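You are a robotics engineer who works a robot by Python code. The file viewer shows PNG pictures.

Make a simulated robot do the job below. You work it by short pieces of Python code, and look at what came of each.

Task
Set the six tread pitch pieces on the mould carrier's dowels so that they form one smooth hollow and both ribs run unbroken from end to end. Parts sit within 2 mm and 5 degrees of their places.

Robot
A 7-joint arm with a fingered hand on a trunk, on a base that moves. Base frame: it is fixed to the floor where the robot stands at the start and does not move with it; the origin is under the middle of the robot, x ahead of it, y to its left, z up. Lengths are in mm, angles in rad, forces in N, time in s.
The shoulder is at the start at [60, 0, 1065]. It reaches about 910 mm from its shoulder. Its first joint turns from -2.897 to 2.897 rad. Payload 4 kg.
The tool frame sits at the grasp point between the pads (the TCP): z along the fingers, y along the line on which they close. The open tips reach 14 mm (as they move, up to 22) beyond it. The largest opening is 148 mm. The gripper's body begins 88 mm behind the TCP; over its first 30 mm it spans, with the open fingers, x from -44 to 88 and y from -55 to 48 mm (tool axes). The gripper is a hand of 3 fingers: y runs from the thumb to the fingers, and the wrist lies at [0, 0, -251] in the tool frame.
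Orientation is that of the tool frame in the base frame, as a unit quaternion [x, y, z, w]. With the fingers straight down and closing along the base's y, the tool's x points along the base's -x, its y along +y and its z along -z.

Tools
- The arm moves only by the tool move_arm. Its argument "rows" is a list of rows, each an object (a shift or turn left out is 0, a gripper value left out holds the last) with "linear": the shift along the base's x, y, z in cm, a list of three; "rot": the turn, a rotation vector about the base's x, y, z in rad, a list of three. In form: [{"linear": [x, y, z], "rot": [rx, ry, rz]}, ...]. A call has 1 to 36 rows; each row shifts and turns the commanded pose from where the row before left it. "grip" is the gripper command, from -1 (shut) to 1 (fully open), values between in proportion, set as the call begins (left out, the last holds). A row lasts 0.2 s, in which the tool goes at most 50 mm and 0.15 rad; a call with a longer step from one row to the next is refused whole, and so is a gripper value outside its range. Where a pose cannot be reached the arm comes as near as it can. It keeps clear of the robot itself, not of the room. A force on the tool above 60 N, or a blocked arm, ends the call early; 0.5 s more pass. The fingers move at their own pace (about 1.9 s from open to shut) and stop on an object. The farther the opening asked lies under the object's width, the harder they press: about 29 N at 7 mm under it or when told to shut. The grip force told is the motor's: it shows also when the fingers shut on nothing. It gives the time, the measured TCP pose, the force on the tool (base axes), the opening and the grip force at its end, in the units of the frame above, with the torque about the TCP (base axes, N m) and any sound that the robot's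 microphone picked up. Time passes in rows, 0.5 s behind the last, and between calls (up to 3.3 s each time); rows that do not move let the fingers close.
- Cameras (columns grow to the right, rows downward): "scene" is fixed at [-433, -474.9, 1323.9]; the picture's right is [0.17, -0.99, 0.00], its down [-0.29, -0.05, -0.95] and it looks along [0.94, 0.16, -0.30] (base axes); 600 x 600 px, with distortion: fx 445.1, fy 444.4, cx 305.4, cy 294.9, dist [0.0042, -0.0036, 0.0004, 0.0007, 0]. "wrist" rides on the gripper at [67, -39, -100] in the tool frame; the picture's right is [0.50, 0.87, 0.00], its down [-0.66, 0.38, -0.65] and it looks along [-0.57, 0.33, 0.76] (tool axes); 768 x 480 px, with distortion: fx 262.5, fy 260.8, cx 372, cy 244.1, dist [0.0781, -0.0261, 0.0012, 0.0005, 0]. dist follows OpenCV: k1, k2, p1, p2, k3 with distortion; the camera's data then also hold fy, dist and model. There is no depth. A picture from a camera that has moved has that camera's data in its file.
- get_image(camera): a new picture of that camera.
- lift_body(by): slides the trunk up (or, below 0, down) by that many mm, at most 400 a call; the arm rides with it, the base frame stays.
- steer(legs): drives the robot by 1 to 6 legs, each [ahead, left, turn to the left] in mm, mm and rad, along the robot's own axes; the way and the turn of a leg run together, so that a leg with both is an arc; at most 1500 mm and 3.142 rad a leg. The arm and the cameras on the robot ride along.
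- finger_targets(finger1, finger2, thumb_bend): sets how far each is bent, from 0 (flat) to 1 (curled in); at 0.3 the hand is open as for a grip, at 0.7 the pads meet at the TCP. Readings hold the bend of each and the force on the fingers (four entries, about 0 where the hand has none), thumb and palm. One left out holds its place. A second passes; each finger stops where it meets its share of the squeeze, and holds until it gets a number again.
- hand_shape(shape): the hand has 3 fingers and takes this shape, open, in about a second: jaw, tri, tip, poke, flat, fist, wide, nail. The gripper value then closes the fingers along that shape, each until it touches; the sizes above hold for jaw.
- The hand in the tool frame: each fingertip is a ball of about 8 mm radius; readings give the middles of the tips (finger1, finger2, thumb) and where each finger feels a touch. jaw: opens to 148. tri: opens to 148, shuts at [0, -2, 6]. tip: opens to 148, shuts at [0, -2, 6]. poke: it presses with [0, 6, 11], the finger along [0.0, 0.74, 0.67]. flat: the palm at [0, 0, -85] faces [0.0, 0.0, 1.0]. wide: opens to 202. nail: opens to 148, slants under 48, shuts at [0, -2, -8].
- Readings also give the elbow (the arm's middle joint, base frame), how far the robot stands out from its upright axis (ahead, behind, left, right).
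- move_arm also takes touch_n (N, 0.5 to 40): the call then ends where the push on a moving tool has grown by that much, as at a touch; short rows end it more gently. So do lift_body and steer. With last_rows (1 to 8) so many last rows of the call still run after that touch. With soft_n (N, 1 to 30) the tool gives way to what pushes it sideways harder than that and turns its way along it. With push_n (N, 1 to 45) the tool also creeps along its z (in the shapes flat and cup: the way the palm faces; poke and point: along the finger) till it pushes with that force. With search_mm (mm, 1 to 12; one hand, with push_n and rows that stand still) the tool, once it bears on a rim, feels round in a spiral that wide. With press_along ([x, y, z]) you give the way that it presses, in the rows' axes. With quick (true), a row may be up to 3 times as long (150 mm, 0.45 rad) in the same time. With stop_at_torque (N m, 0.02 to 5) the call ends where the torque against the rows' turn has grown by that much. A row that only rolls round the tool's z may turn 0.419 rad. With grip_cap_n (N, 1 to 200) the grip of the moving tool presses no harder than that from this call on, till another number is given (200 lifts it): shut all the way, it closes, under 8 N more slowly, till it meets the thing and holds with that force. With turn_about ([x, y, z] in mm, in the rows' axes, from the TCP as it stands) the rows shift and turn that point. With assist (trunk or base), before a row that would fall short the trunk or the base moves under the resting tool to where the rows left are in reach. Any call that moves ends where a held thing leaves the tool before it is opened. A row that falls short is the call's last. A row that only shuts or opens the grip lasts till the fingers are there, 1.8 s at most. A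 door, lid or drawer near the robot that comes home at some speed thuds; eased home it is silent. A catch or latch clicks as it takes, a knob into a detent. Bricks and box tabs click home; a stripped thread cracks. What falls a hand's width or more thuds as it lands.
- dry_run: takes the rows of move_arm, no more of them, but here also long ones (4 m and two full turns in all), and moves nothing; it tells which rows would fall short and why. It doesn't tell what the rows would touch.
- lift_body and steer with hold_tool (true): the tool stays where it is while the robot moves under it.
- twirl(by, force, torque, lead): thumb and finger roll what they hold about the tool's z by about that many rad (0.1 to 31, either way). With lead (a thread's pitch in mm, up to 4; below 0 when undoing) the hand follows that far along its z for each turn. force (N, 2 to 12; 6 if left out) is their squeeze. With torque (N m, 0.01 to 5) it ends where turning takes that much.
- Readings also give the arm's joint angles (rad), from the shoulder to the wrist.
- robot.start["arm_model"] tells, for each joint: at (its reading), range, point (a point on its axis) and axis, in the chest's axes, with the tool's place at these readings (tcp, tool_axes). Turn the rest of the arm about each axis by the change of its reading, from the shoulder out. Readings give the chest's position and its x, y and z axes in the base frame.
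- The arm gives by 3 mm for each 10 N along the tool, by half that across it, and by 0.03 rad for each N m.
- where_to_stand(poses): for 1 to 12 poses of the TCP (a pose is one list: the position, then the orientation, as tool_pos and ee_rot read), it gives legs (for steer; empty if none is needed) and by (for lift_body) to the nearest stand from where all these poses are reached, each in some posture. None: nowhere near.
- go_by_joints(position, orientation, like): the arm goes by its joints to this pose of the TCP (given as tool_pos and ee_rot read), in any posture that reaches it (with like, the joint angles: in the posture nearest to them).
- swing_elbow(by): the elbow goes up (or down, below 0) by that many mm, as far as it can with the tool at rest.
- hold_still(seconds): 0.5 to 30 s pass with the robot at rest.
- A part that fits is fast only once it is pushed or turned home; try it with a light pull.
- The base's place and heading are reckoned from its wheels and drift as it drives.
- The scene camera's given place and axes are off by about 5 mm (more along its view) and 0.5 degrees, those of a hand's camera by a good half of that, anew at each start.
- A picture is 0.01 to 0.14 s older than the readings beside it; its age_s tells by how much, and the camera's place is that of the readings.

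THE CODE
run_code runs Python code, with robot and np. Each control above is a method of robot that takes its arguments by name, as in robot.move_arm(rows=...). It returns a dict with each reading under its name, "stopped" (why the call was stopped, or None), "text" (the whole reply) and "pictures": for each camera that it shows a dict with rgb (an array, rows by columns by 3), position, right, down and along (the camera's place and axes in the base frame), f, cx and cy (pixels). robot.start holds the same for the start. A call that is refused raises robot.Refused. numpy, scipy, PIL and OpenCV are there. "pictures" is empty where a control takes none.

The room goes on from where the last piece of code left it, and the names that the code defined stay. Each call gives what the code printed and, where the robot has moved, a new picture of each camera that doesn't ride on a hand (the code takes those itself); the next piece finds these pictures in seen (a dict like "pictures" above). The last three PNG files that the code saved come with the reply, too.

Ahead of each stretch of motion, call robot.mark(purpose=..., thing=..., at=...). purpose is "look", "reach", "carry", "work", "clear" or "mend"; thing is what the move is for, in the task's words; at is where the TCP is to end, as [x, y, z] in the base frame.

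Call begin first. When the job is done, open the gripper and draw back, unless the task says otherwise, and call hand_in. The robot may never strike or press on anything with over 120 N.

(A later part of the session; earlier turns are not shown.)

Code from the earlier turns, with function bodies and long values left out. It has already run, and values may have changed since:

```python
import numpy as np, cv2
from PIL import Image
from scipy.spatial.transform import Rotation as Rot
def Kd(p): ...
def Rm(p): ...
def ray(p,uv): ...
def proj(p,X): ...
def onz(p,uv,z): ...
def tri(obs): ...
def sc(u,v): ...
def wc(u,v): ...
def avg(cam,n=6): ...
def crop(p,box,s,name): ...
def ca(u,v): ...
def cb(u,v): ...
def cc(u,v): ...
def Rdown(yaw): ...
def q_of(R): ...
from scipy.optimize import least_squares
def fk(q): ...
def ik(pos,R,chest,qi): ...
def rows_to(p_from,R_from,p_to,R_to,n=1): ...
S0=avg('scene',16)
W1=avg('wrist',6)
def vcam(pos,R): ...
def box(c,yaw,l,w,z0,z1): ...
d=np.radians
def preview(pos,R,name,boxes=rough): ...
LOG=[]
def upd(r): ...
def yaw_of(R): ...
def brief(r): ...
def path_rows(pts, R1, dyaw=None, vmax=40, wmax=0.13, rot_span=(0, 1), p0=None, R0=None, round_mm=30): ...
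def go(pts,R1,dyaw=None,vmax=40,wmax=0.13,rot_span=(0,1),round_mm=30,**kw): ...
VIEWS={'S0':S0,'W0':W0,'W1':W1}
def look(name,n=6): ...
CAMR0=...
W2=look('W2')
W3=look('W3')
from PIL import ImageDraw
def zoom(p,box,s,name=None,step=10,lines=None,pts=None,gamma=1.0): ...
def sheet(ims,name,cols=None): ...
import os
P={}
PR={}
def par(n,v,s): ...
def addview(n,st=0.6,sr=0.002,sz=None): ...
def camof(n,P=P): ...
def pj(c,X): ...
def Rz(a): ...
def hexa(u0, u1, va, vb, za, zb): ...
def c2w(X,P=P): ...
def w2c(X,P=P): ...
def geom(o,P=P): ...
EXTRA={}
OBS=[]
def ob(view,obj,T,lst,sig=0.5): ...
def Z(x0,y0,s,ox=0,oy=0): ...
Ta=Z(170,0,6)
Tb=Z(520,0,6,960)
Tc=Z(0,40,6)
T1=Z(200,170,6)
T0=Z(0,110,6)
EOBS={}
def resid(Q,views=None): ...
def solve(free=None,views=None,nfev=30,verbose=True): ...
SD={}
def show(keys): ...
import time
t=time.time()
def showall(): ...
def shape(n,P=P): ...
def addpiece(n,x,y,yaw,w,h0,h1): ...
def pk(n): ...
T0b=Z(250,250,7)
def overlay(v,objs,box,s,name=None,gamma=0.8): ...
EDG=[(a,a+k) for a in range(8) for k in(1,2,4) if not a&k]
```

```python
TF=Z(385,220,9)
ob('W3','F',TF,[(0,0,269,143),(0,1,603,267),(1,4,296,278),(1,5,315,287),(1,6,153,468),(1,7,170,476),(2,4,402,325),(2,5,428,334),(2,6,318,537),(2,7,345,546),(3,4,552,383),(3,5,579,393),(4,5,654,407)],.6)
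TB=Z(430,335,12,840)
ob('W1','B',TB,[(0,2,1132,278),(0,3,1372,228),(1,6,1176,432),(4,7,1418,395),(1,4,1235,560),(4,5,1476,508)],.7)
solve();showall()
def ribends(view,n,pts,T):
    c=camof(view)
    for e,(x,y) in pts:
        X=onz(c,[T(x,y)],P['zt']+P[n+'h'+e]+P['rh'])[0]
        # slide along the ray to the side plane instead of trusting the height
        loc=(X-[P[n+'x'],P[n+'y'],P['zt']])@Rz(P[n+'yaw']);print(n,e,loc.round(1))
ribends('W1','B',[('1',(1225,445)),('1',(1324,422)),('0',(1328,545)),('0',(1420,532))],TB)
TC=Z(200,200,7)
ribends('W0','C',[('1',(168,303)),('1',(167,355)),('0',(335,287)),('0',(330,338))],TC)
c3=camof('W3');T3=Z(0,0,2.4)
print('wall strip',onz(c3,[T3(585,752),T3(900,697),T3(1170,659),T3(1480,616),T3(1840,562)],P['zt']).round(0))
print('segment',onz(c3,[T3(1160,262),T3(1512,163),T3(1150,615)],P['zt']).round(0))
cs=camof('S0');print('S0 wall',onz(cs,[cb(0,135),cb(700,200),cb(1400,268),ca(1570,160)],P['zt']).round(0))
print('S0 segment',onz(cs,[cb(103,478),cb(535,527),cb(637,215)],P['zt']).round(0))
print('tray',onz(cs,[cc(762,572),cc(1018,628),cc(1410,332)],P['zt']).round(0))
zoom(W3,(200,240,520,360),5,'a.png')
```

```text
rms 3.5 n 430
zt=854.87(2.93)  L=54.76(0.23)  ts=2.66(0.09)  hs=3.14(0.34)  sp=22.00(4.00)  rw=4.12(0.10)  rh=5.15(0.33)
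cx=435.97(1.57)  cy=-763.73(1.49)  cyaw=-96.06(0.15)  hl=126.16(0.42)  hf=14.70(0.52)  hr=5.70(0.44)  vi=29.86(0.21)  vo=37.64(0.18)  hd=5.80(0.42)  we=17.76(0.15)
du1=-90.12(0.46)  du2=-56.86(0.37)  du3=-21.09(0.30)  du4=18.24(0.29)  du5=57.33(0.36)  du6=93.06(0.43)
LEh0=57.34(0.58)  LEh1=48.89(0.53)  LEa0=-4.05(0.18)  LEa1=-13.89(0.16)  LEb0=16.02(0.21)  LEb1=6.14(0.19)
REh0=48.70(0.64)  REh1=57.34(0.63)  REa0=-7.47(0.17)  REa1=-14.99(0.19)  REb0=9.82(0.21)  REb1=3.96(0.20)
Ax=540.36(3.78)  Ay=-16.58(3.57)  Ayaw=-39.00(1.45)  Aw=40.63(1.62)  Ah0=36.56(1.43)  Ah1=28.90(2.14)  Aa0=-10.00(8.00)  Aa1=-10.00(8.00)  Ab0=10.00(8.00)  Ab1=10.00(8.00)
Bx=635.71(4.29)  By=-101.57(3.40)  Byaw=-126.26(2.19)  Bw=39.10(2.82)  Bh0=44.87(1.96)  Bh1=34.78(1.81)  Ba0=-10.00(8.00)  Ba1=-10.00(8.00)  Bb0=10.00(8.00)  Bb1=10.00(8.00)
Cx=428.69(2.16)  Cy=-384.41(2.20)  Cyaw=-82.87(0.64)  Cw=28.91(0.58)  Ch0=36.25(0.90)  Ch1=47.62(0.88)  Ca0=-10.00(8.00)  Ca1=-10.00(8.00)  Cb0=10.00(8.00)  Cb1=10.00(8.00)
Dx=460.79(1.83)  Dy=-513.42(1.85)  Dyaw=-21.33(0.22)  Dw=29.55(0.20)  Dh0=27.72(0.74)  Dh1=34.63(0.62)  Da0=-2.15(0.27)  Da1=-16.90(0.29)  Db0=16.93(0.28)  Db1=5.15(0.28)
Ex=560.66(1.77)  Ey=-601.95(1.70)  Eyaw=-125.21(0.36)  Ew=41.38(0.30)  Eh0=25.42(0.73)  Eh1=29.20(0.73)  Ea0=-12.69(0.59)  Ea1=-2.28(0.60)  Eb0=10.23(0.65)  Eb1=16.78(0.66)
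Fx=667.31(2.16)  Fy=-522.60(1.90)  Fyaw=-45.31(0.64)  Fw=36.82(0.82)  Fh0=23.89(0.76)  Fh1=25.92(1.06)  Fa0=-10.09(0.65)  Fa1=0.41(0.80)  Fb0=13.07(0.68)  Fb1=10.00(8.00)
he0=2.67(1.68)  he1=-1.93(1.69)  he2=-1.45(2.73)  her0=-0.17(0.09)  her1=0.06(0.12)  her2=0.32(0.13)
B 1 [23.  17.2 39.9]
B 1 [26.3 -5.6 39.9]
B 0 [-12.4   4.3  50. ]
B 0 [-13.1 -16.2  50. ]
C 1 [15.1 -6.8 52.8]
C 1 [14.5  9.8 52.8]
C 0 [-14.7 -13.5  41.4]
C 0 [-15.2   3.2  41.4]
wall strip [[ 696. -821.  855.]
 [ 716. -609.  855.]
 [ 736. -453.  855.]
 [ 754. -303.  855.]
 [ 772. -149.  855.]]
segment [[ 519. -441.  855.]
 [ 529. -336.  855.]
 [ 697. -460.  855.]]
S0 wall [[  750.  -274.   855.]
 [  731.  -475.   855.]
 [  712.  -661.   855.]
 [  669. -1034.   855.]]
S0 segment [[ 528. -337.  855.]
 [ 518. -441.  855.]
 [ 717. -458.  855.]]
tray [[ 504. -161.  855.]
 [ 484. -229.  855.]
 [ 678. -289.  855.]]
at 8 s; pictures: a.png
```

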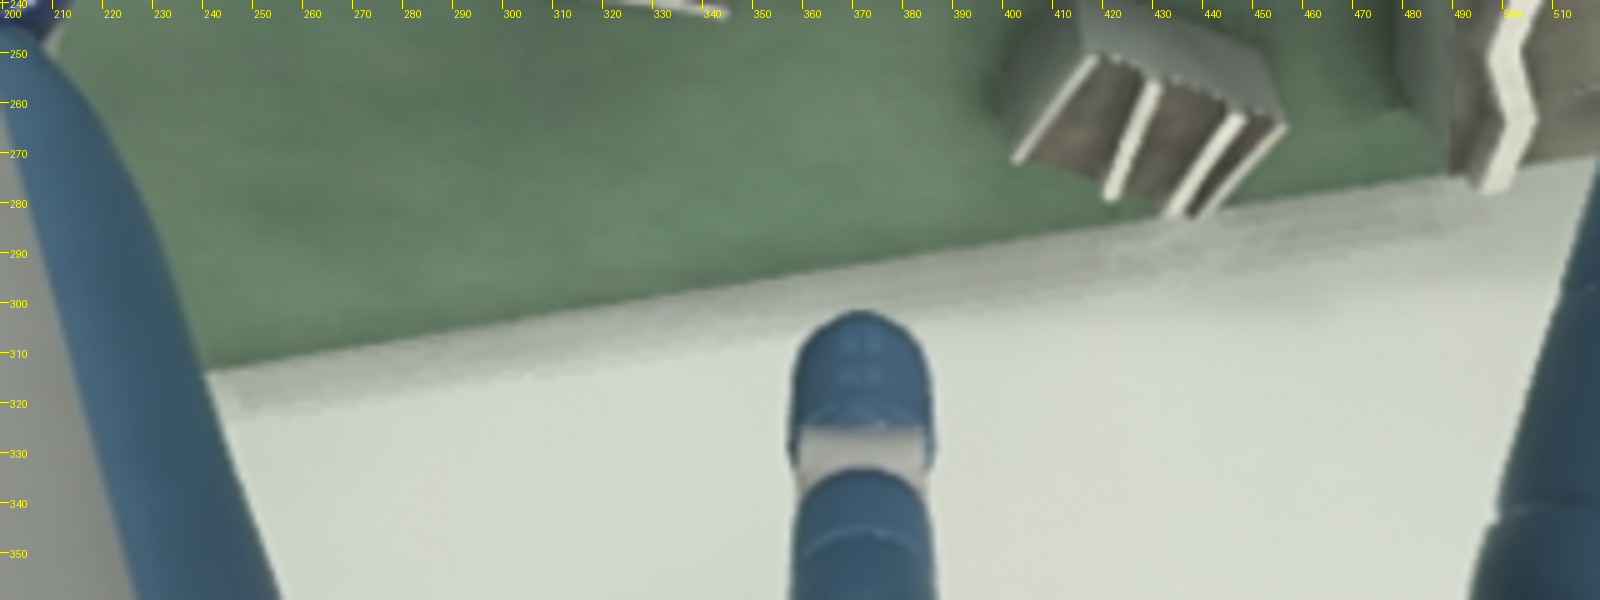

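```python
OBS[:]=[o for o in OBS if not(o[0]=='W1' and o[1]=='B')]
ob('W1','B',TB,[(0,3,1132,278),(0,2,1372,228),(4,7,1176,432),(1,6,1418,395),(4,5,1235,560),(1,4,1476,508)],.7)
for k,v in dict(Ba0=-14,Bb0=6,Ba1=-5,Bb1=17,Ca1=-7,Cb1=9.8,Ca0=-13.5,Cb0=3.2,Fb1=17).items(): P[k]=v;PR[k]=(v,4)
solve();show(pk('B'))
yawC=P['Cyaw']+np.pi/2
tC=np.array([P['Cx']+34*np.cos(yawC),P['Cy']+34*np.sin(yawC),952])
robot.mark(purpose='reach',thing='tread pitch piece',at=[float(tC[0]),float(tC[1]),888])
r=go([tC],Rdown(yawC))
r=upd(robot.finger_targets(finger1=0.68,finger2=0.68,thumb_bend=0.35));print(r['text'])
W4=look('W4');addview('W4');overlay('W4',list('CD'),(100,0,700,480),3,'a.png')
```

```text
rms 0.65 n 430
Bx=633.26(3.36)  By=-102.59(3.30)  Byaw=-123.98(1.54)  Bw=38.13(2.49)  Bh0=45.05(1.47)  Bh1=33.70(1.27)  Ba0=-14.00(4.00)  Ba1=-5.00(4.00)  Bb0=6.00(4.00)  Bb1=17.00(4.00)
t 9.5 pos [463.3, -378.7, 954.8] yaw 6.81 zaxis [ 0.007  0.002 -1.   ] F [0.3, 0.3, 0.1] M [0.03, -0.02, 0.02] stopped None
   bend [0.3, 0.3, 0.3] ff [0.0, 0.0, 0.0, 0.1, 0.0, 0.0] tips [[71.0, 40.9, 6.2], [-71.4, 41.7, 6.0], [0.1, -81.9, 6.1]] q [-1.145, 0.735, -1.494, 2.082, 0.831, 1.145, -0.862] chest [30.6, -385.4, 1064.9]
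clock: 10.7
tool_pos: [463.2, -378.7, 954.9]
ee_rot: [0.663, 0.749, 0.004, 0.003]
force: [0.1, -0.1, 0.3]
mean force: [-0.13, 0.2, -0.1]
moment: [-0.03, -0.01, -0.01]
width: 71.2
grasp_force: 0.0
shape: fingers
bend: [0.61, 0.61, 0.38]
finger forces: [0.1, 0.1, 0.1, 0.0, 0.0, 0.0]
fingertips: [[18.6, 11.2, 8.3], [-19.1, 10.9, 7.7], [0.1, -73.4, 6.1]]
joint angles: [-1.141, 0.735, -1.492, 2.08, 0.829, 1.147, -0.866]
elbow: [215.3, -193.8, 1314.7]
trunk travel left (down, up): [-500.0, 90.0]
robot x, y, heading: [32.8, -385.4, -0.005]
stands out: [486.0, 301.0, 326.0, 308.0]
chest position: [30.6, -385.2, 1064.9]
chest axes: [[1.0, -0.0044, -0.0001], [0.0044, 1.0, -0.0001], [0.0001, 0.0001, 1.0]]
W4 tool from camera data [ 464.  -378.8  952.2] yaw 6.90 [ 0.0073  0.0038 -1.    ]
at 11 s; pictures: scene, a.png
```

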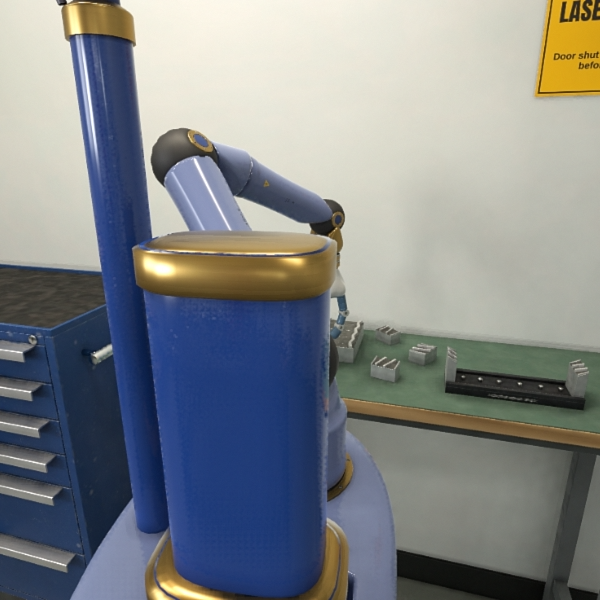

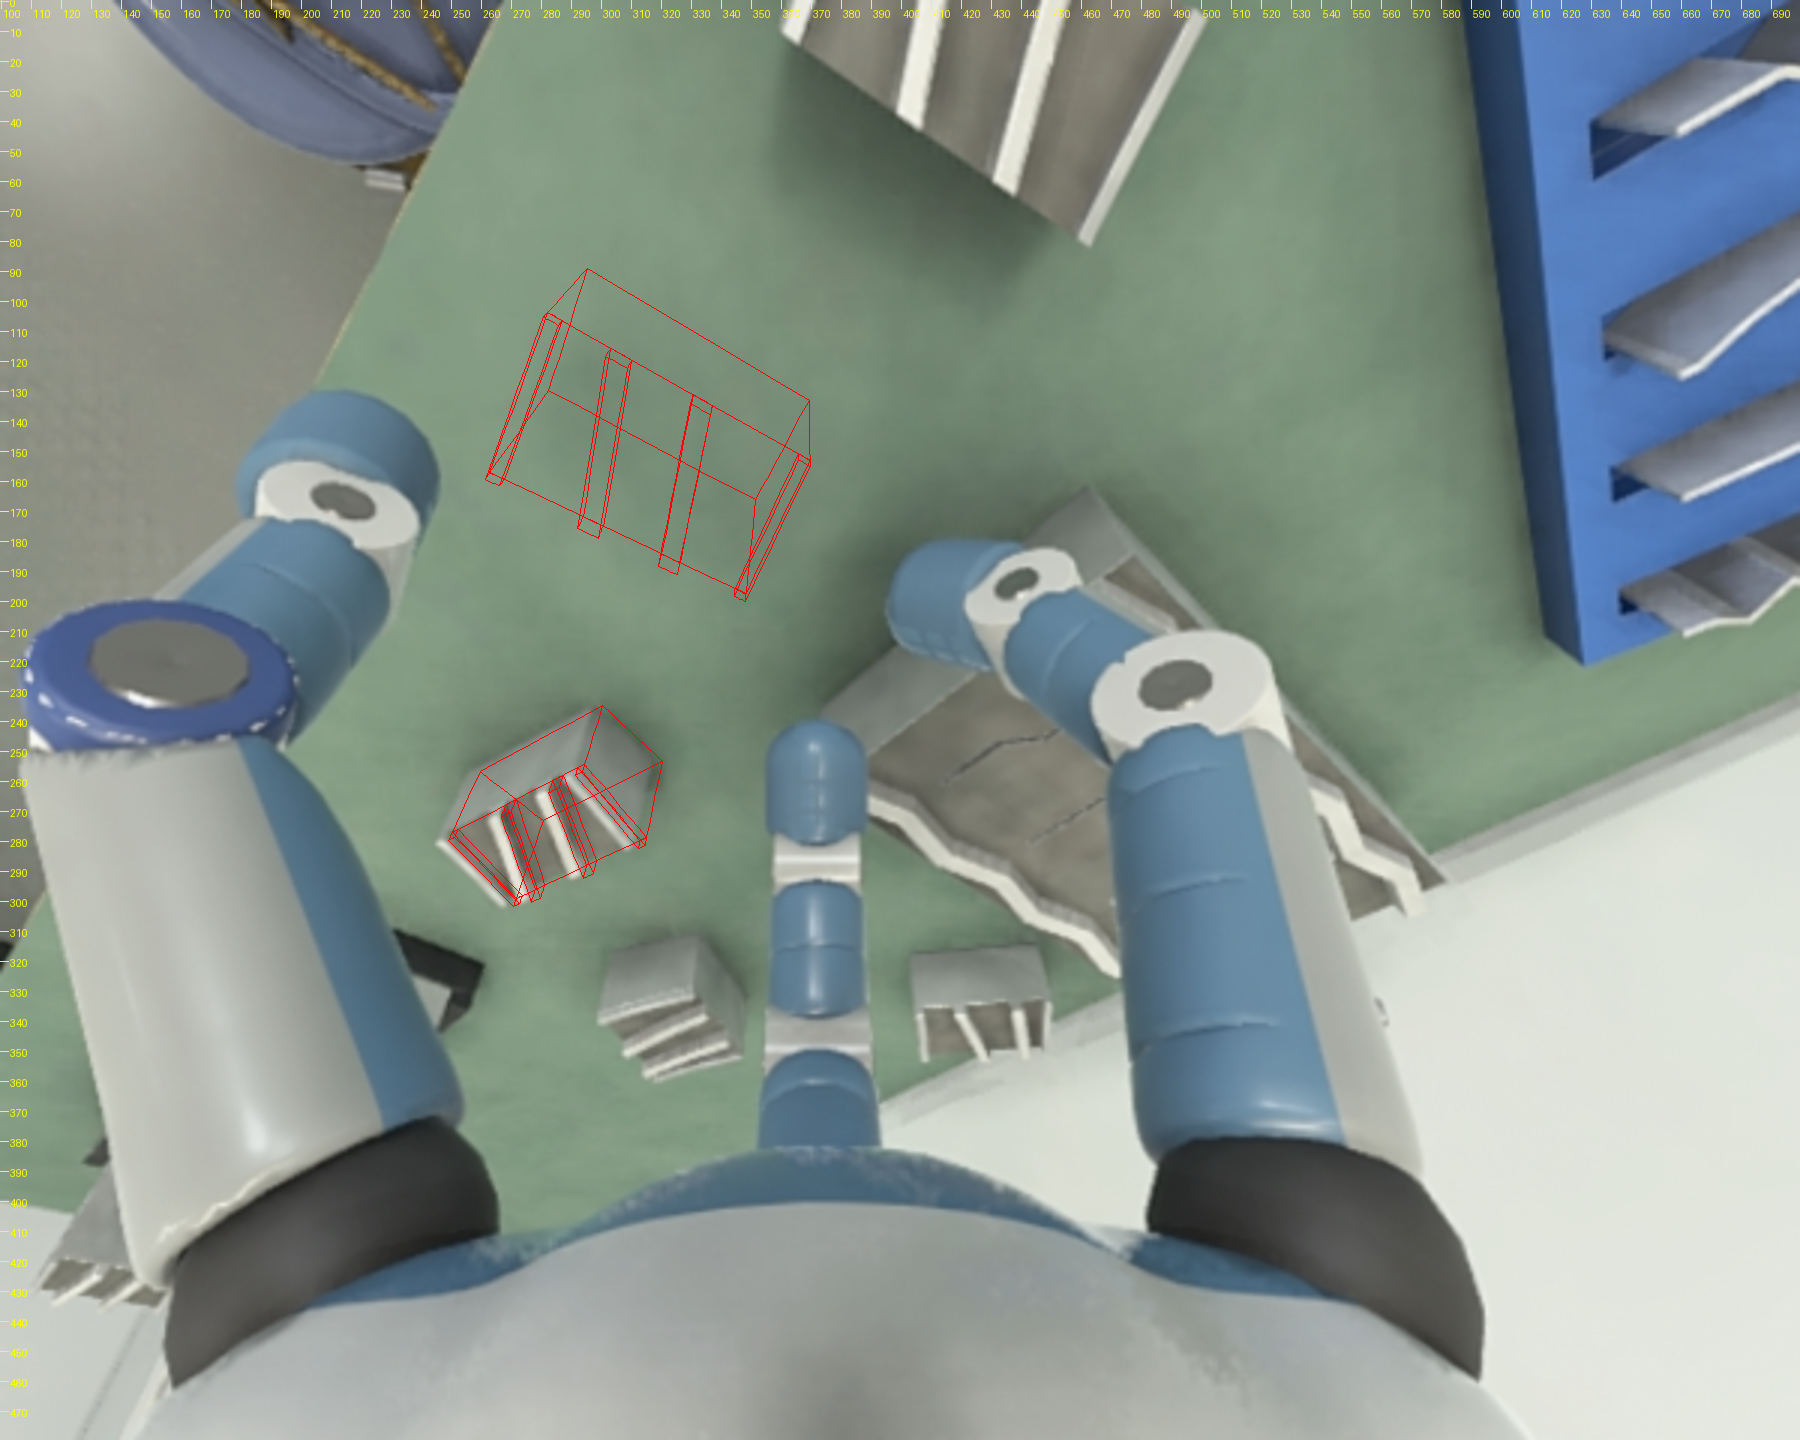

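```python
print(LOG[-2])
zoom(W4,(330,0,530,110),8,'a.png')
overlay('W4',['D','E','F','K','LE','RE'],(90,220,470,440),4,'b.png')
S1=avg('scene',6)
dif=np.abs(S1['rgb'].astype(int)-S0['rgb'].astype(int)).sum(2)
sheet([zoom(S0,(330,310,600,420),5),zoom(S1,(330,310,600,420),5)],'c.png',1)
c4=camof('W4')
print(onz(c4,[(361,10),(460,80)],P['zt']+P['Ch1']+P['hs']))
```

```text
clock: 9.5
tool_pos: [463.3, -378.7, 954.8]
ee_rot: [0.664, 0.748, 0.003, 0.002]
force: [0.3, 0.3, 0.1]
moment: [0.03, -0.02, 0.02]
width: 148.0
grasp_force: 0.0
shape: jaw
bend: [0.3, 0.3, 0.3]
finger forces: [0.0, 0.0, 0.0, 0.1, 0.0, 0.0]
fingertips: [[71.0, 40.9, 6.2], [-71.4, 41.7, 6.0], [0.1, -81.9, 6.1]]
joint angles: [-1.145, 0.735, -1.494, 2.082, 0.831, 1.145, -0.862]
elbow: [218.7, -189.1, 1313.5]
joints allow a turn about the tool's z of: [4.189, -2.618]
trunk travel left (down, up): [-500.0, 90.0]
robot x, y, heading: [32.8, -385.4, -0.005]
stands out: [495.0, 301.0, 325.0, 308.0]
chest position: [30.6, -385.4, 1064.9]
chest axes: [[1.0, -0.0045, -0.0001], [0.0045, 1.0, 0.0002], [0.0001, -0.0002, 1.0]]
[[ 412.45258587 -316.22875679  905.63244776]
 [ 464.19113773 -308.17092299  905.63244776]]
at 11 s; pictures: a.png, b.png, c.png
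```

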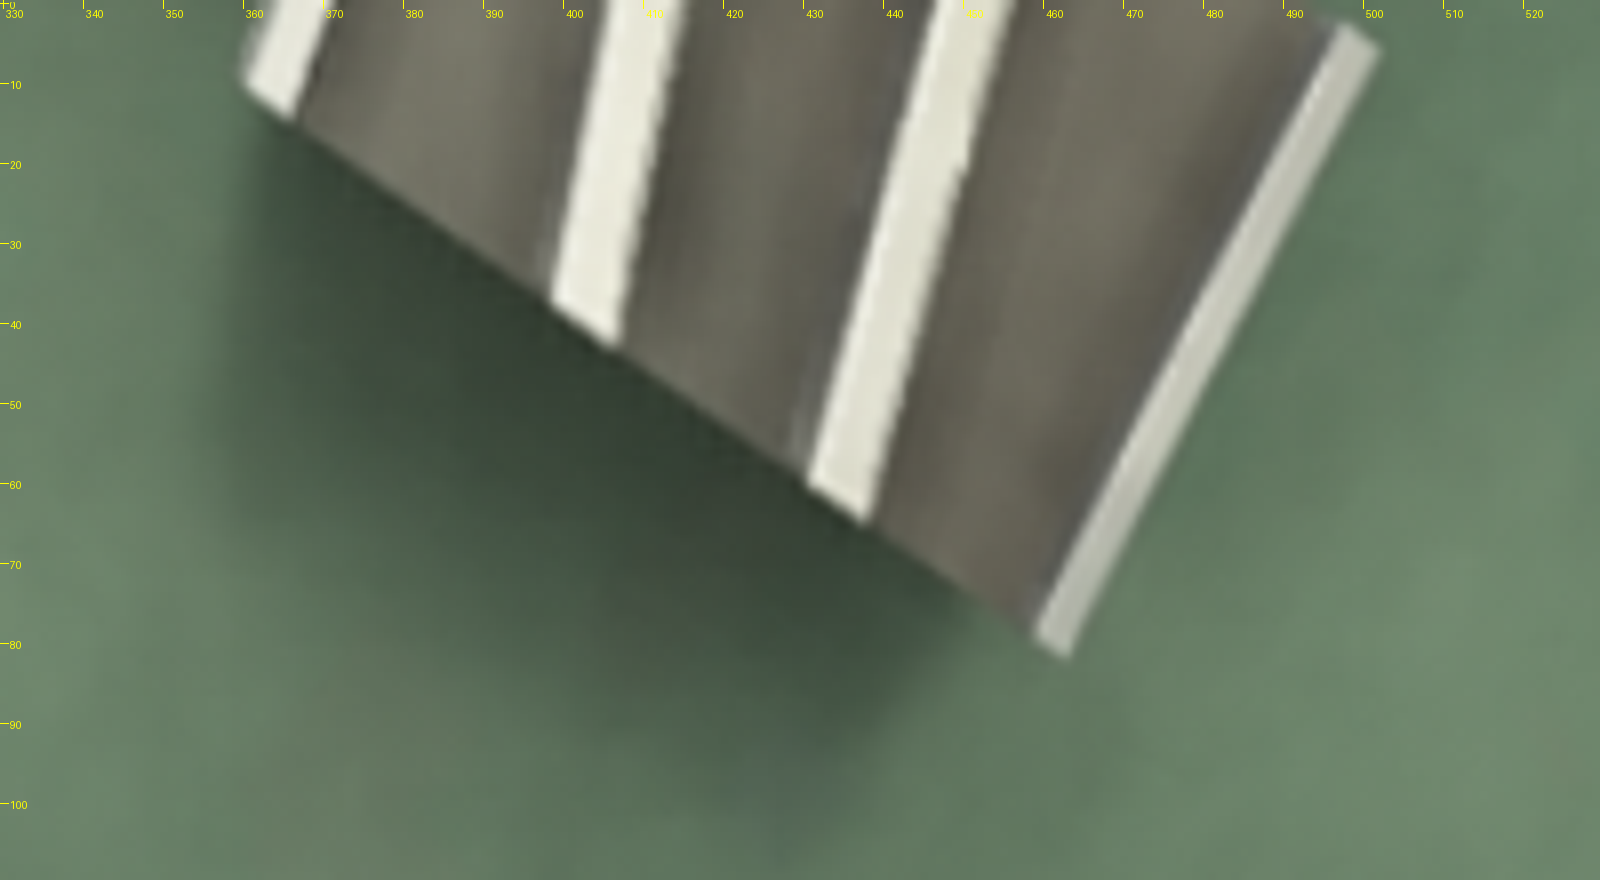

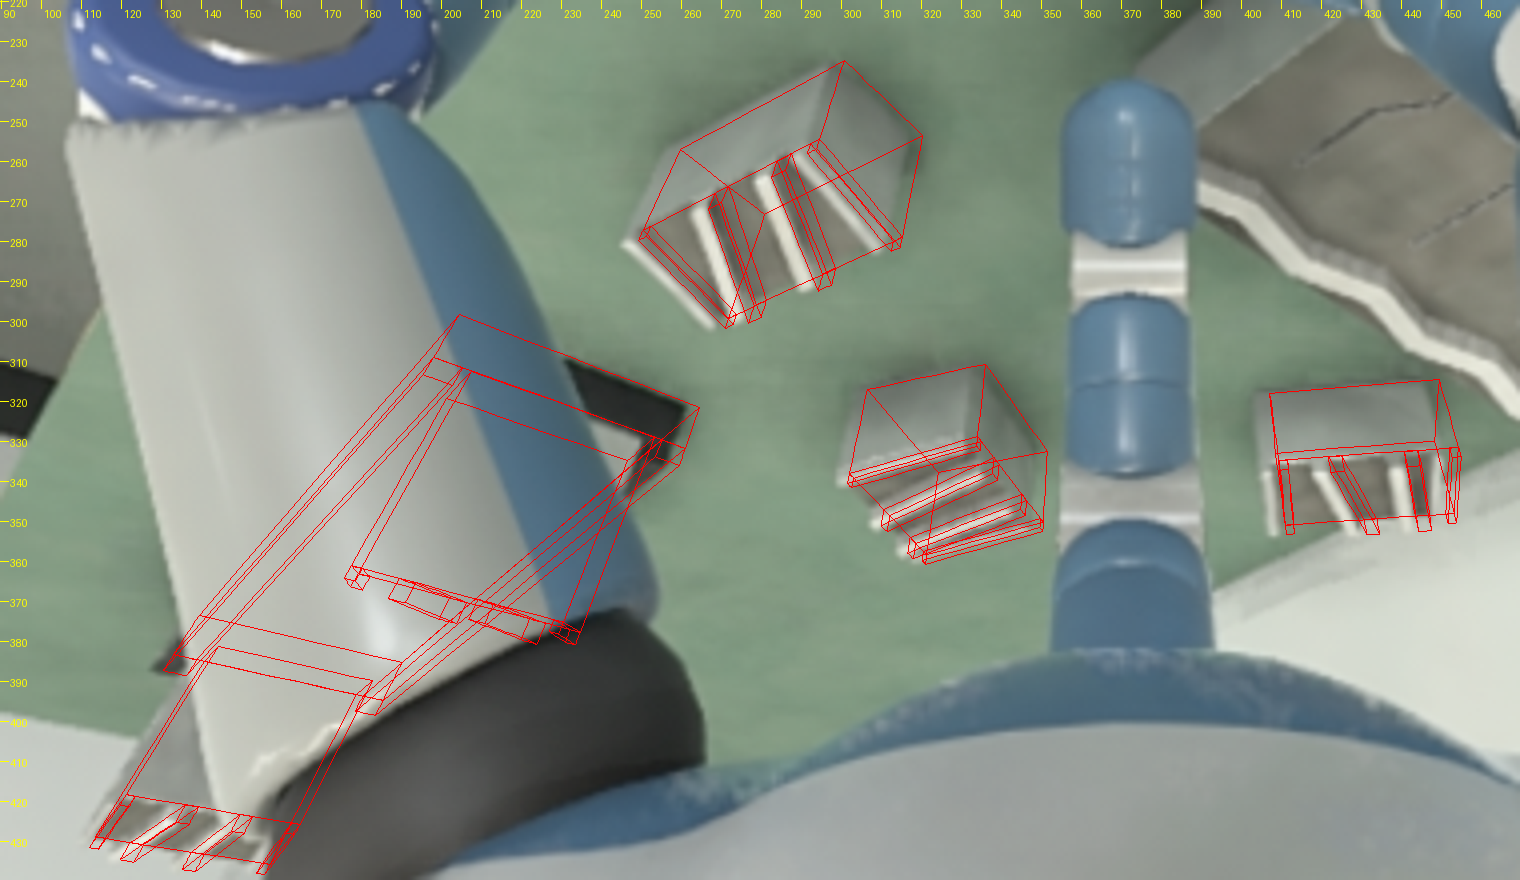

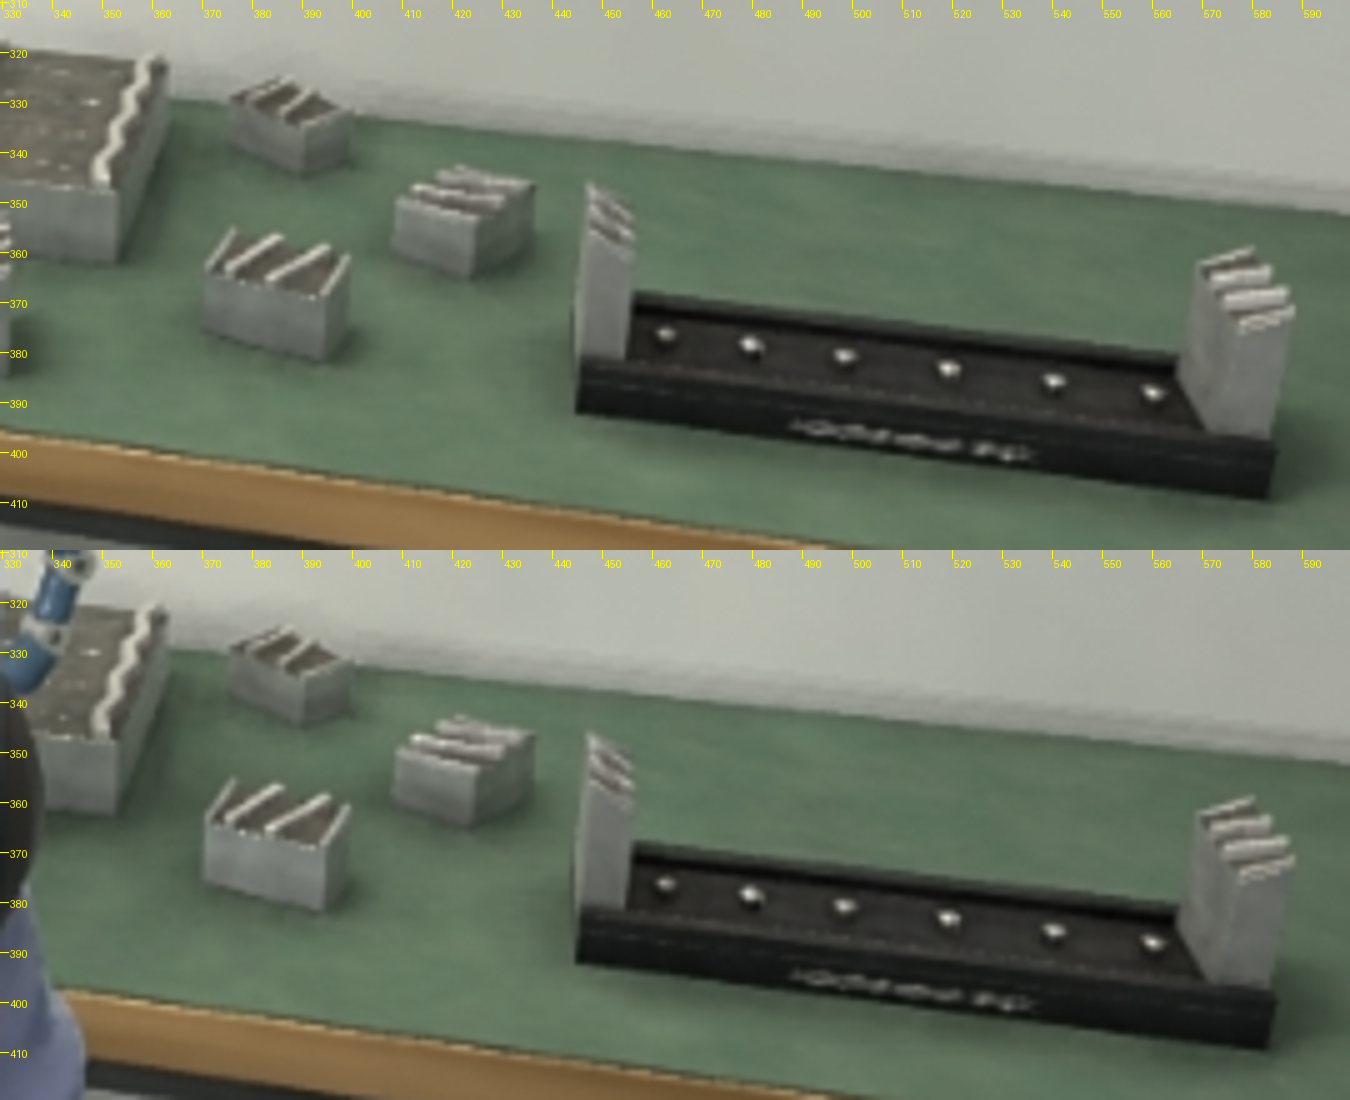

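```python
from scipy.ndimage import map_coordinates, gaussian_filter
FACES=[(0,1,3,2),(4,5,7,6),(0,1,5,4),(2,3,7,6),(0,2,6,4),(1,3,7,5)]
def planes(h):
    c=h.mean(0);N=[];D=[]
    for f in FACES:
        n=np.cross(h[f[2]]-h[f[0]],h[f[3]]-h[f[1]]);n/=np.linalg.norm(n);m=h[list(f)].mean(0)
        if n@(m-c)<0:n=-n
        N.append(n);D.append(n@m)
    return np.array(N),np.array(D)
def cast(o,rays,Hs):
    best=np.full(len(rays),np.inf);nn=np.zeros((len(rays),3));idx=np.full(len(rays),-1)
    for k,h in enumerate(Hs):
        N,D=planes(h);den=rays@N.T;num=D-N@o
        with np.errstate(divide='ignore',invalid='ignore'): t=num/den
        te=np.where(den<0,t,-np.inf);tx=np.where(den>0,t,np.inf).min(1);j=te.argmax(1);te=te.max(1)
        hit=(te<tx)&(te>0)&(te<best);best[hit]=te[hit];nn[hit]=N[j[hit]];idx[hit]=k*6+j[hit]
    return best,nn,idx
MASK={}
def polymask(polys,grow=3):
    m=np.zeros((480,768),np.uint8)
    for p_ in polys: cv2.fillPoly(m,[np.array(p_,np.int32)],1)
    return cv2.dilate(m,np.ones((2*grow+1,2*grow+1),np.uint8))>0
PALM=[(130,480),(160,440),(260,408),(310,388),(372,380),(440,392),(490,410),(590,445),(615,480)]
MASK['open']=polymask([PALM,[(150,150),(160,125),(188,116),(215,128),(226,150),(214,180),(217,245),(240,300),(268,410),(155,462),(142,400),(129,250),(133,215),(147,198)],
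  [(517,145),(528,123),(553,116),(582,127),(593,150),(598,197),(616,215),(615,270),(596,460),(482,410),(495,350),(520,270),(532,240),(529,185)],[(355,385),(356,315),(371,300),(387,315),(391,385)]])
MASK['pre']=polymask([PALM,[(178,160),(187,137),(212,129),(238,140),(247,162),(228,210),(196,248),(230,300),(266,380),(266,412),(155,462),(130,380),(105,255),(108,212),(140,198),(172,172)],
  [(394,200),(403,182),(425,178),(455,185),(485,208),(520,218),(535,265),(572,390),(594,440),(590,460),(480,410),(468,300),(464,245),(428,222),(402,218)],[(351,385),(354,250),(371,238),(388,250),(394,385)]])
def edges(view,objs,occ=(),mask=None,rng=2.0,step=2.0,minc=6,sig=0.35,skipbottom=False):
    c=camof(view);img=VIEWS[view].get('_f')
    if img is None: img=VIEWS[view]['_f']=gaussian_filter(VIEWS[view]['rgb'].astype(float),(0.5,0.5,0))
    Hh,Ww=img.shape[:2]
    G={o:geom(o) for o in list(objs)+list(occ)};Hs=[h for o in G for h in G[o]]
    for o in objs:
        rec=[]
        for pi,h in enumerate(G[o]):
            if ((h-c['position'])@c['along']).min()<15: continue
            for a,b in EDG:
                ends=pj(c,h[[a,b]]);ln=np.linalg.norm(ends[1]-ends[0])
                if ln<4 or ln>2000: continue
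                n=max(1,int((ln-3)/step));t=(1.5+(np.arange(n)+.5)/n*(ln-3))/ln
                rec+=[(pi,a,b,x) for x in t]
        if not rec: EOBS.pop((view,o),None);continue
        rec=np.array(rec);part,a,b=rec[:,:3].astype(int).T;t=rec[:,3];H=G[o]
        X=H[part,a]*(1-t[:,None])+H[part,b]*t[:,None];dX=H[part,b]-H[part,a];dX/=np.linalg.norm(dX,axis=1,keepdims=True)
        uv=pj(c,X);tg=pj(c,X+0.05*dX)-uv;tg/=np.linalg.norm(tg,axis=1,keepdims=True);nr=np.c_[-tg[:,1],tg[:,0]]
        Y=(X-c['position'])@c['R']
        ok=(uv[:,0]>4)&(uv[:,0]<Ww-5)&(uv[:,1]>3)&(uv[:,1]<Hh-5)&(np.hypot(Y[:,0],Y[:,1])/Y[:,2]<1.7)
        if mask is not None: ok&=~mask[np.clip(uv[:,1].round().astype(int),0,Hh-1),np.clip(uv[:,0].round().astype(int),0,Ww-1)]
        if ok.sum()<3: EOBS.pop((view,o),None);continue
        part,a,b,t,X,uv,tg,nr=[x[ok] for x in(part,a,b,t,X,uv,tg,nr)]
        dist=np.linalg.norm(X-c['position'],axis=1)
        R_={s:cast(c['position'],ray(c,uv+s*nr),Hs) for s in(-1.6,-.12,.12,1.6)}
        (t1,n1,i1),(t2,n2,i2)=R_[-.12],R_[.12]
        vis=np.abs(np.minimum(t1,t2)-dist)<1.0
        with np.errstate(invalid='ignore'): real=((n1*n2).sum(1)<0.95)|~(np.abs(t1-t2)<1.0)
        clean=(R_[-1.6][2]==i1)&(R_[1.6][2]==i2)
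        ok=vis&real&clean
        if skipbottom: ok&=~((part==0)&(a<4)&(b<4))
        if ok.sum()<3: EOBS.pop((view,o),None);continue
        part,a,b,t,uv,tg,nr=[x[ok] for x in(part,a,b,t,uv,tg,nr)]
        s=np.arange(-rng-.75,rng+.76,.25)
        Q=uv[:,None,None,:]+s[None,:,None,None]*nr[:,None,None,:]+np.array([-1,0,1])[None,None,:,None]*tg[:,None,None,:]
        if '_sp' not in VIEWS[view]:
            from scipy.ndimage import spline_filter
            VIEWS[view]['_sp']=[spline_filter(img[...,k]) for k in range(3)]
        pr=np.stack([map_coordinates(VIEWS[view]['_sp'][k],[Q[...,1],Q[...,0]],order=3,prefilter=False,mode='nearest').mean(2) for k in range(3)],-1)
        g=np.linalg.norm(pr[:,4:]-pr[:,:-4],axis=2)/np.sqrt(3);sg=s[2:-2]
        pk_=(g[:,1:-1]>=g[:,:-2])&(g[:,1:-1]>=g[:,2:]);sco=np.where(pk_,np.sqrt(g[:,1:-1])*np.exp(-.5*(sg[1:-1]/(rng*.7))**2),0);j=sco.argmax(1)+1;I=np.arange(len(j))
        g0,g1,g2=g[I,j-1],g[I,j],g[I,j+1];off=sg[j]+.25*.5*(g0-g2)/np.minimum(g0-2*g1+g2,-1e-9)
        ok=(sco.max(1)>0)&(g1>minc*.5)
        if ok.sum()<3: EOBS.pop((view,o),None);continue
        EOBS[(view,o)]=dict(part=part[ok],a=a[ok],b=b[ok],t=t[ok],uv=(uv+off[:,None]*nr)[ok],n=nr[ok],sig=(sig*np.sqrt(1+(12/g1)**2)*1.5)[ok],off=off[ok])
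def eshow(view,box,s,name=None,objs=None,gamma=0.8):
    pts=np.concatenate([e['uv'] for (v,o),e in EOBS.items() if v==view]);objs=objs or [o for (v,o) in EOBS if v==view]
    c=camof(view);L=[]
    for (v,o),e in EOBS.items():
        if v!=view: continue
        H=geom(o)
        for pi,a,b in set(zip(e['part'],e['a'],e['b'])):
            tt=e['t'][(e['part']==pi)&(e['a']==a)&(e['b']==b)];t=np.linspace(max(0,tt.min()-.05),min(1,tt.max()+.05),8)[:,None];L.append([tuple(x) for x in pj(c,H[pi,a]*(1-t)+H[pi,b]*t)])
    return zoom(VIEWS[view],box,s,name,lines=L,gamma=gamma)
def ereport(view):
    c=camof(view)
    for (v,o),e in EOBS.items():
        if v==view:
            H=geom(o);X=H[e['part'],e['a']]*(1-e['t'][:,None])+H[e['part'],e['b']]*e['t'][:,None];r_=((pj(c,X)-e['uv'])*e['n']).sum(1)
            print('  ',v,o,'n',len(r_),'median |r| %.2f'%np.median(np.abs(r_)),'share>1px %.2f'%np.mean(np.abs(r_)>1))
def ontable(name,n,x,y,yaw):
    par(name+'x',x,30);par(name+'y',y,30);par(name+'yaw',yaw,.3)
    EXTRA[name]=lambda Q:shape(n,Q)@Rz(Q[name+'yaw']).T+[Q[name+'x'],Q[name+'y'],Q['zt']]
ontable('C2','C',436,-297.6,d(-81.2))
T=Z(330,0,8)
ob('W4','C2',T,[(1,6,243,85),(1,7,292,121),(2,6,550,302),(2,7,615,350),(3,6,806,483),(3,7,866,525),(4,6,1034,635),(4,7,1069,659),(4,4,1340,22),(4,5,1383,50)])
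T=Z(90,220,4)
ob('W4','D',T,[(1,4,620,243),(1,6,709,329),(0,1,830,62),(0,3,912,142)],.8);ob('W4','E',T,[(1,4,836,483),(0,0,853,390),(0,1,972,366)],.8);ob('W4','F',T,[(0,0,1254,395),(1,6,1268,535),(0,1,1424,383)],.8);ob('W4','K',T,[(0,1,686,406),(1,6,151,668)],.8)
for v in('W1','W2','W3','W4'):
    for k in range(3): PR[v+'_t%d'%k]=(0,1.2);PR[v+'_r%d'%k]=(0,.004)
solve()
for it in range(2):
    edges('W2',['K','LE','RE','D'],mask=MASK['open']);edges('W3',['K','LE','RE','D','E','F'],mask=MASK['open']);edges('W4',['C2','D','E','F'],mask=MASK['pre'])
    t=time.time();solve(nfev=10);print(time.time()-t)
showall();show(['C2x','C2y','C2yaw'])
for v in VIEWS: show([k for k in P if k.startswith(v+'_')]);ereport(v)
eshow('W2',(170,0,768,150),3,'a.png');eshow('W4',(230,0,520,370),4,'b.png')
```

```text
rms 3.04 n 474
rms 1.35 n 3765
3.1175971031188965
rms 1.34 n 3327
2.257017135620117
zt=855.18(2.97)  L=54.64(0.21)  ts=2.66(0.04)  hs=2.59(0.08)  sp=22.00(4.00)  rw=4.18(0.04)  rh=4.85(0.07)
cx=433.80(1.58)  cy=-763.75(1.38)  cyaw=-96.03(0.17)  hl=125.54(0.45)  hf=15.95(0.21)  hr=5.58(0.18)  vi=29.74(0.11)  vo=37.67(0.14)  hd=5.25(0.25)  we=17.69(0.10)
du1=-89.82(0.46)  du2=-56.63(0.37)  du3=-20.94(0.29)  du4=18.23(0.29)  du5=57.12(0.37)  du6=92.66(0.45)
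LEh0=57.21(0.27)  LEh1=48.49(0.24)  LEa0=-4.03(0.10)  LEa1=-13.81(0.09)  LEb0=15.99(0.14)  LEb1=6.10(0.12)
REh0=48.39(0.28)  REh1=56.91(0.31)  REa0=-7.31(0.10)  REa1=-15.04(0.11)  REb0=9.66(0.12)  REb1=3.84(0.10)
Ax=535.90(3.34)  Ay=-20.04(3.16)  Ayaw=-39.22(1.46)  Aw=40.64(1.60)  Ah0=36.86(1.36)  Ah1=29.10(2.10)  Aa0=-10.00(8.00)  Aa1=-10.00(8.00)  Ab0=10.00(8.00)  Ab1=10.00(8.00)
Bx=628.93(2.98)  By=-105.28(2.86)  Byaw=-123.76(1.54)  Bw=37.81(2.48)  Bh0=45.61(1.45)  Bh1=34.27(1.23)  Ba0=-14.00(4.00)  Ba1=-5.00(4.00)  Bb0=6.00(4.00)  Bb1=17.00(4.00)
Cx=426.19(1.85)  Cy=-385.70(1.76)  Cyaw=-82.68(0.63)  Cw=29.42(0.17)  Ch0=36.88(0.54)  Ch1=47.86(0.51)  Ca0=-15.31(0.33)  Ca1=-7.07(0.11)  Cb0=2.84(0.13)  Cb1=9.90(0.09)
Dx=458.01(1.55)  Dy=-514.46(1.45)  Dyaw=-21.32(0.20)  Dw=29.28(0.13)  Dh0=29.55(0.20)  Dh1=35.85(0.20)  Da0=-2.28(0.11)  Da1=-16.96(0.13)  Db0=16.72(0.14)  Db1=4.91(0.12)
Ex=558.07(1.44)  Ey=-602.72(1.33)  Eyaw=-124.83(0.29)  Ew=41.19(0.23)  Eh0=26.37(0.31)  Eh1=29.26(0.31)  Ea0=-13.67(0.26)  Ea1=-2.68(0.25)  Eb0=9.18(0.29)  Eb1=16.41(0.29)
Fx=663.61(1.54)  Fy=-523.28(1.44)  Fyaw=-44.86(0.37)  Fw=36.37(0.52)  Fh0=25.50(0.24)  Fh1=26.76(0.39)  Fa0=-10.01(0.31)  Fa1=0.36(0.37)  Fb0=12.76(0.30)  Fb1=17.21(0.37)
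he0=3.69(1.62)  he1=-3.61(1.57)  he2=-1.49(2.73)  her0=-0.15(0.11)  her1=0.17(0.14)  her2=0.19(0.15)
C2x=435.05(1.83)  C2y=-296.81(1.93)  C2yaw=-80.31(0.20)
S0_t0=-0.92(4.21)  S0_r0=-0.10(0.11)  S0_t1=-7.98(4.24)  S0_r1=0.25(0.18)  S0_t2=-5.50(3.61)  S0_r2=-0.60(0.21)
W0_t0=-0.66(2.32)  W0_r0=0.02(0.17)  W0_t1=-7.71(2.66)  W0_r1=-0.07(0.17)  W0_t2=-0.29(0.91)  W0_r2=-0.31(0.16)
W1_t0=0.28(1.11)  W1_r0=0.01(0.14)  W1_t1=-0.31(1.09)  W1_r1=-0.02(0.14)  W1_t2=0.21(0.98)  W1_r2=0.03(0.14)
W2_t0=-0.06(0.94)  W2_r0=0.27(0.11)  W2_t1=0.07(0.96)  W2_r1=0.03(0.11)  W2_t2=-0.04(0.67)  W2_r2=-0.13(0.11)
   W2 K n 462 median |r| 0.19 share>1px 0.03
   W2 LE n 240 median |r| 0.19 share>1px 0.10
   W2 RE n 289 median |r| 0.23 share>1px 0.04
   W2 D n 174 median |r| 0.32 share>1px 0.02
W3_t0=-0.42(0.74)  W3_r0=0.02(0.11)  W3_t1=-0.49(0.74)  W3_r1=0.03(0.11)  W3_t2=-0.25(0.67)  W3_r2=-0.07(0.11)
   W3 K n 331 median |r| 0.10 share>1px 0.00
   W3 LE n 52 median |r| 0.28 share>1px 0.02
   W3 RE n 26 median |r| 0.09 share>1px 0.00
   W3 D n 200 median |r| 0.14 share>1px 0.01
   W3 E n 201 median |r| 0.24 share>1px 0.00
   W3 F n 140 median |r| 0.23 share>1px 0.13
W4_t0=0.27(1.05)  W4_r0=-0.15(0.12)  W4_t1=0.92(1.07)  W4_r1=0.01(0.12)  W4_t2=0.75(0.73)  W4_r2=0.35(0.12)
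   W4 C2 n 276 median |r| 0.21 share>1px 0.19
   W4 D n 233 median |r| 0.17 share>1px 0.07
   W4 E n 130 median |r| 0.32 share>1px 0.07
   W4 F n 99 median |r| 0.18 share>1px 0.00
at 11 s; pictures: a.png, b.png
```

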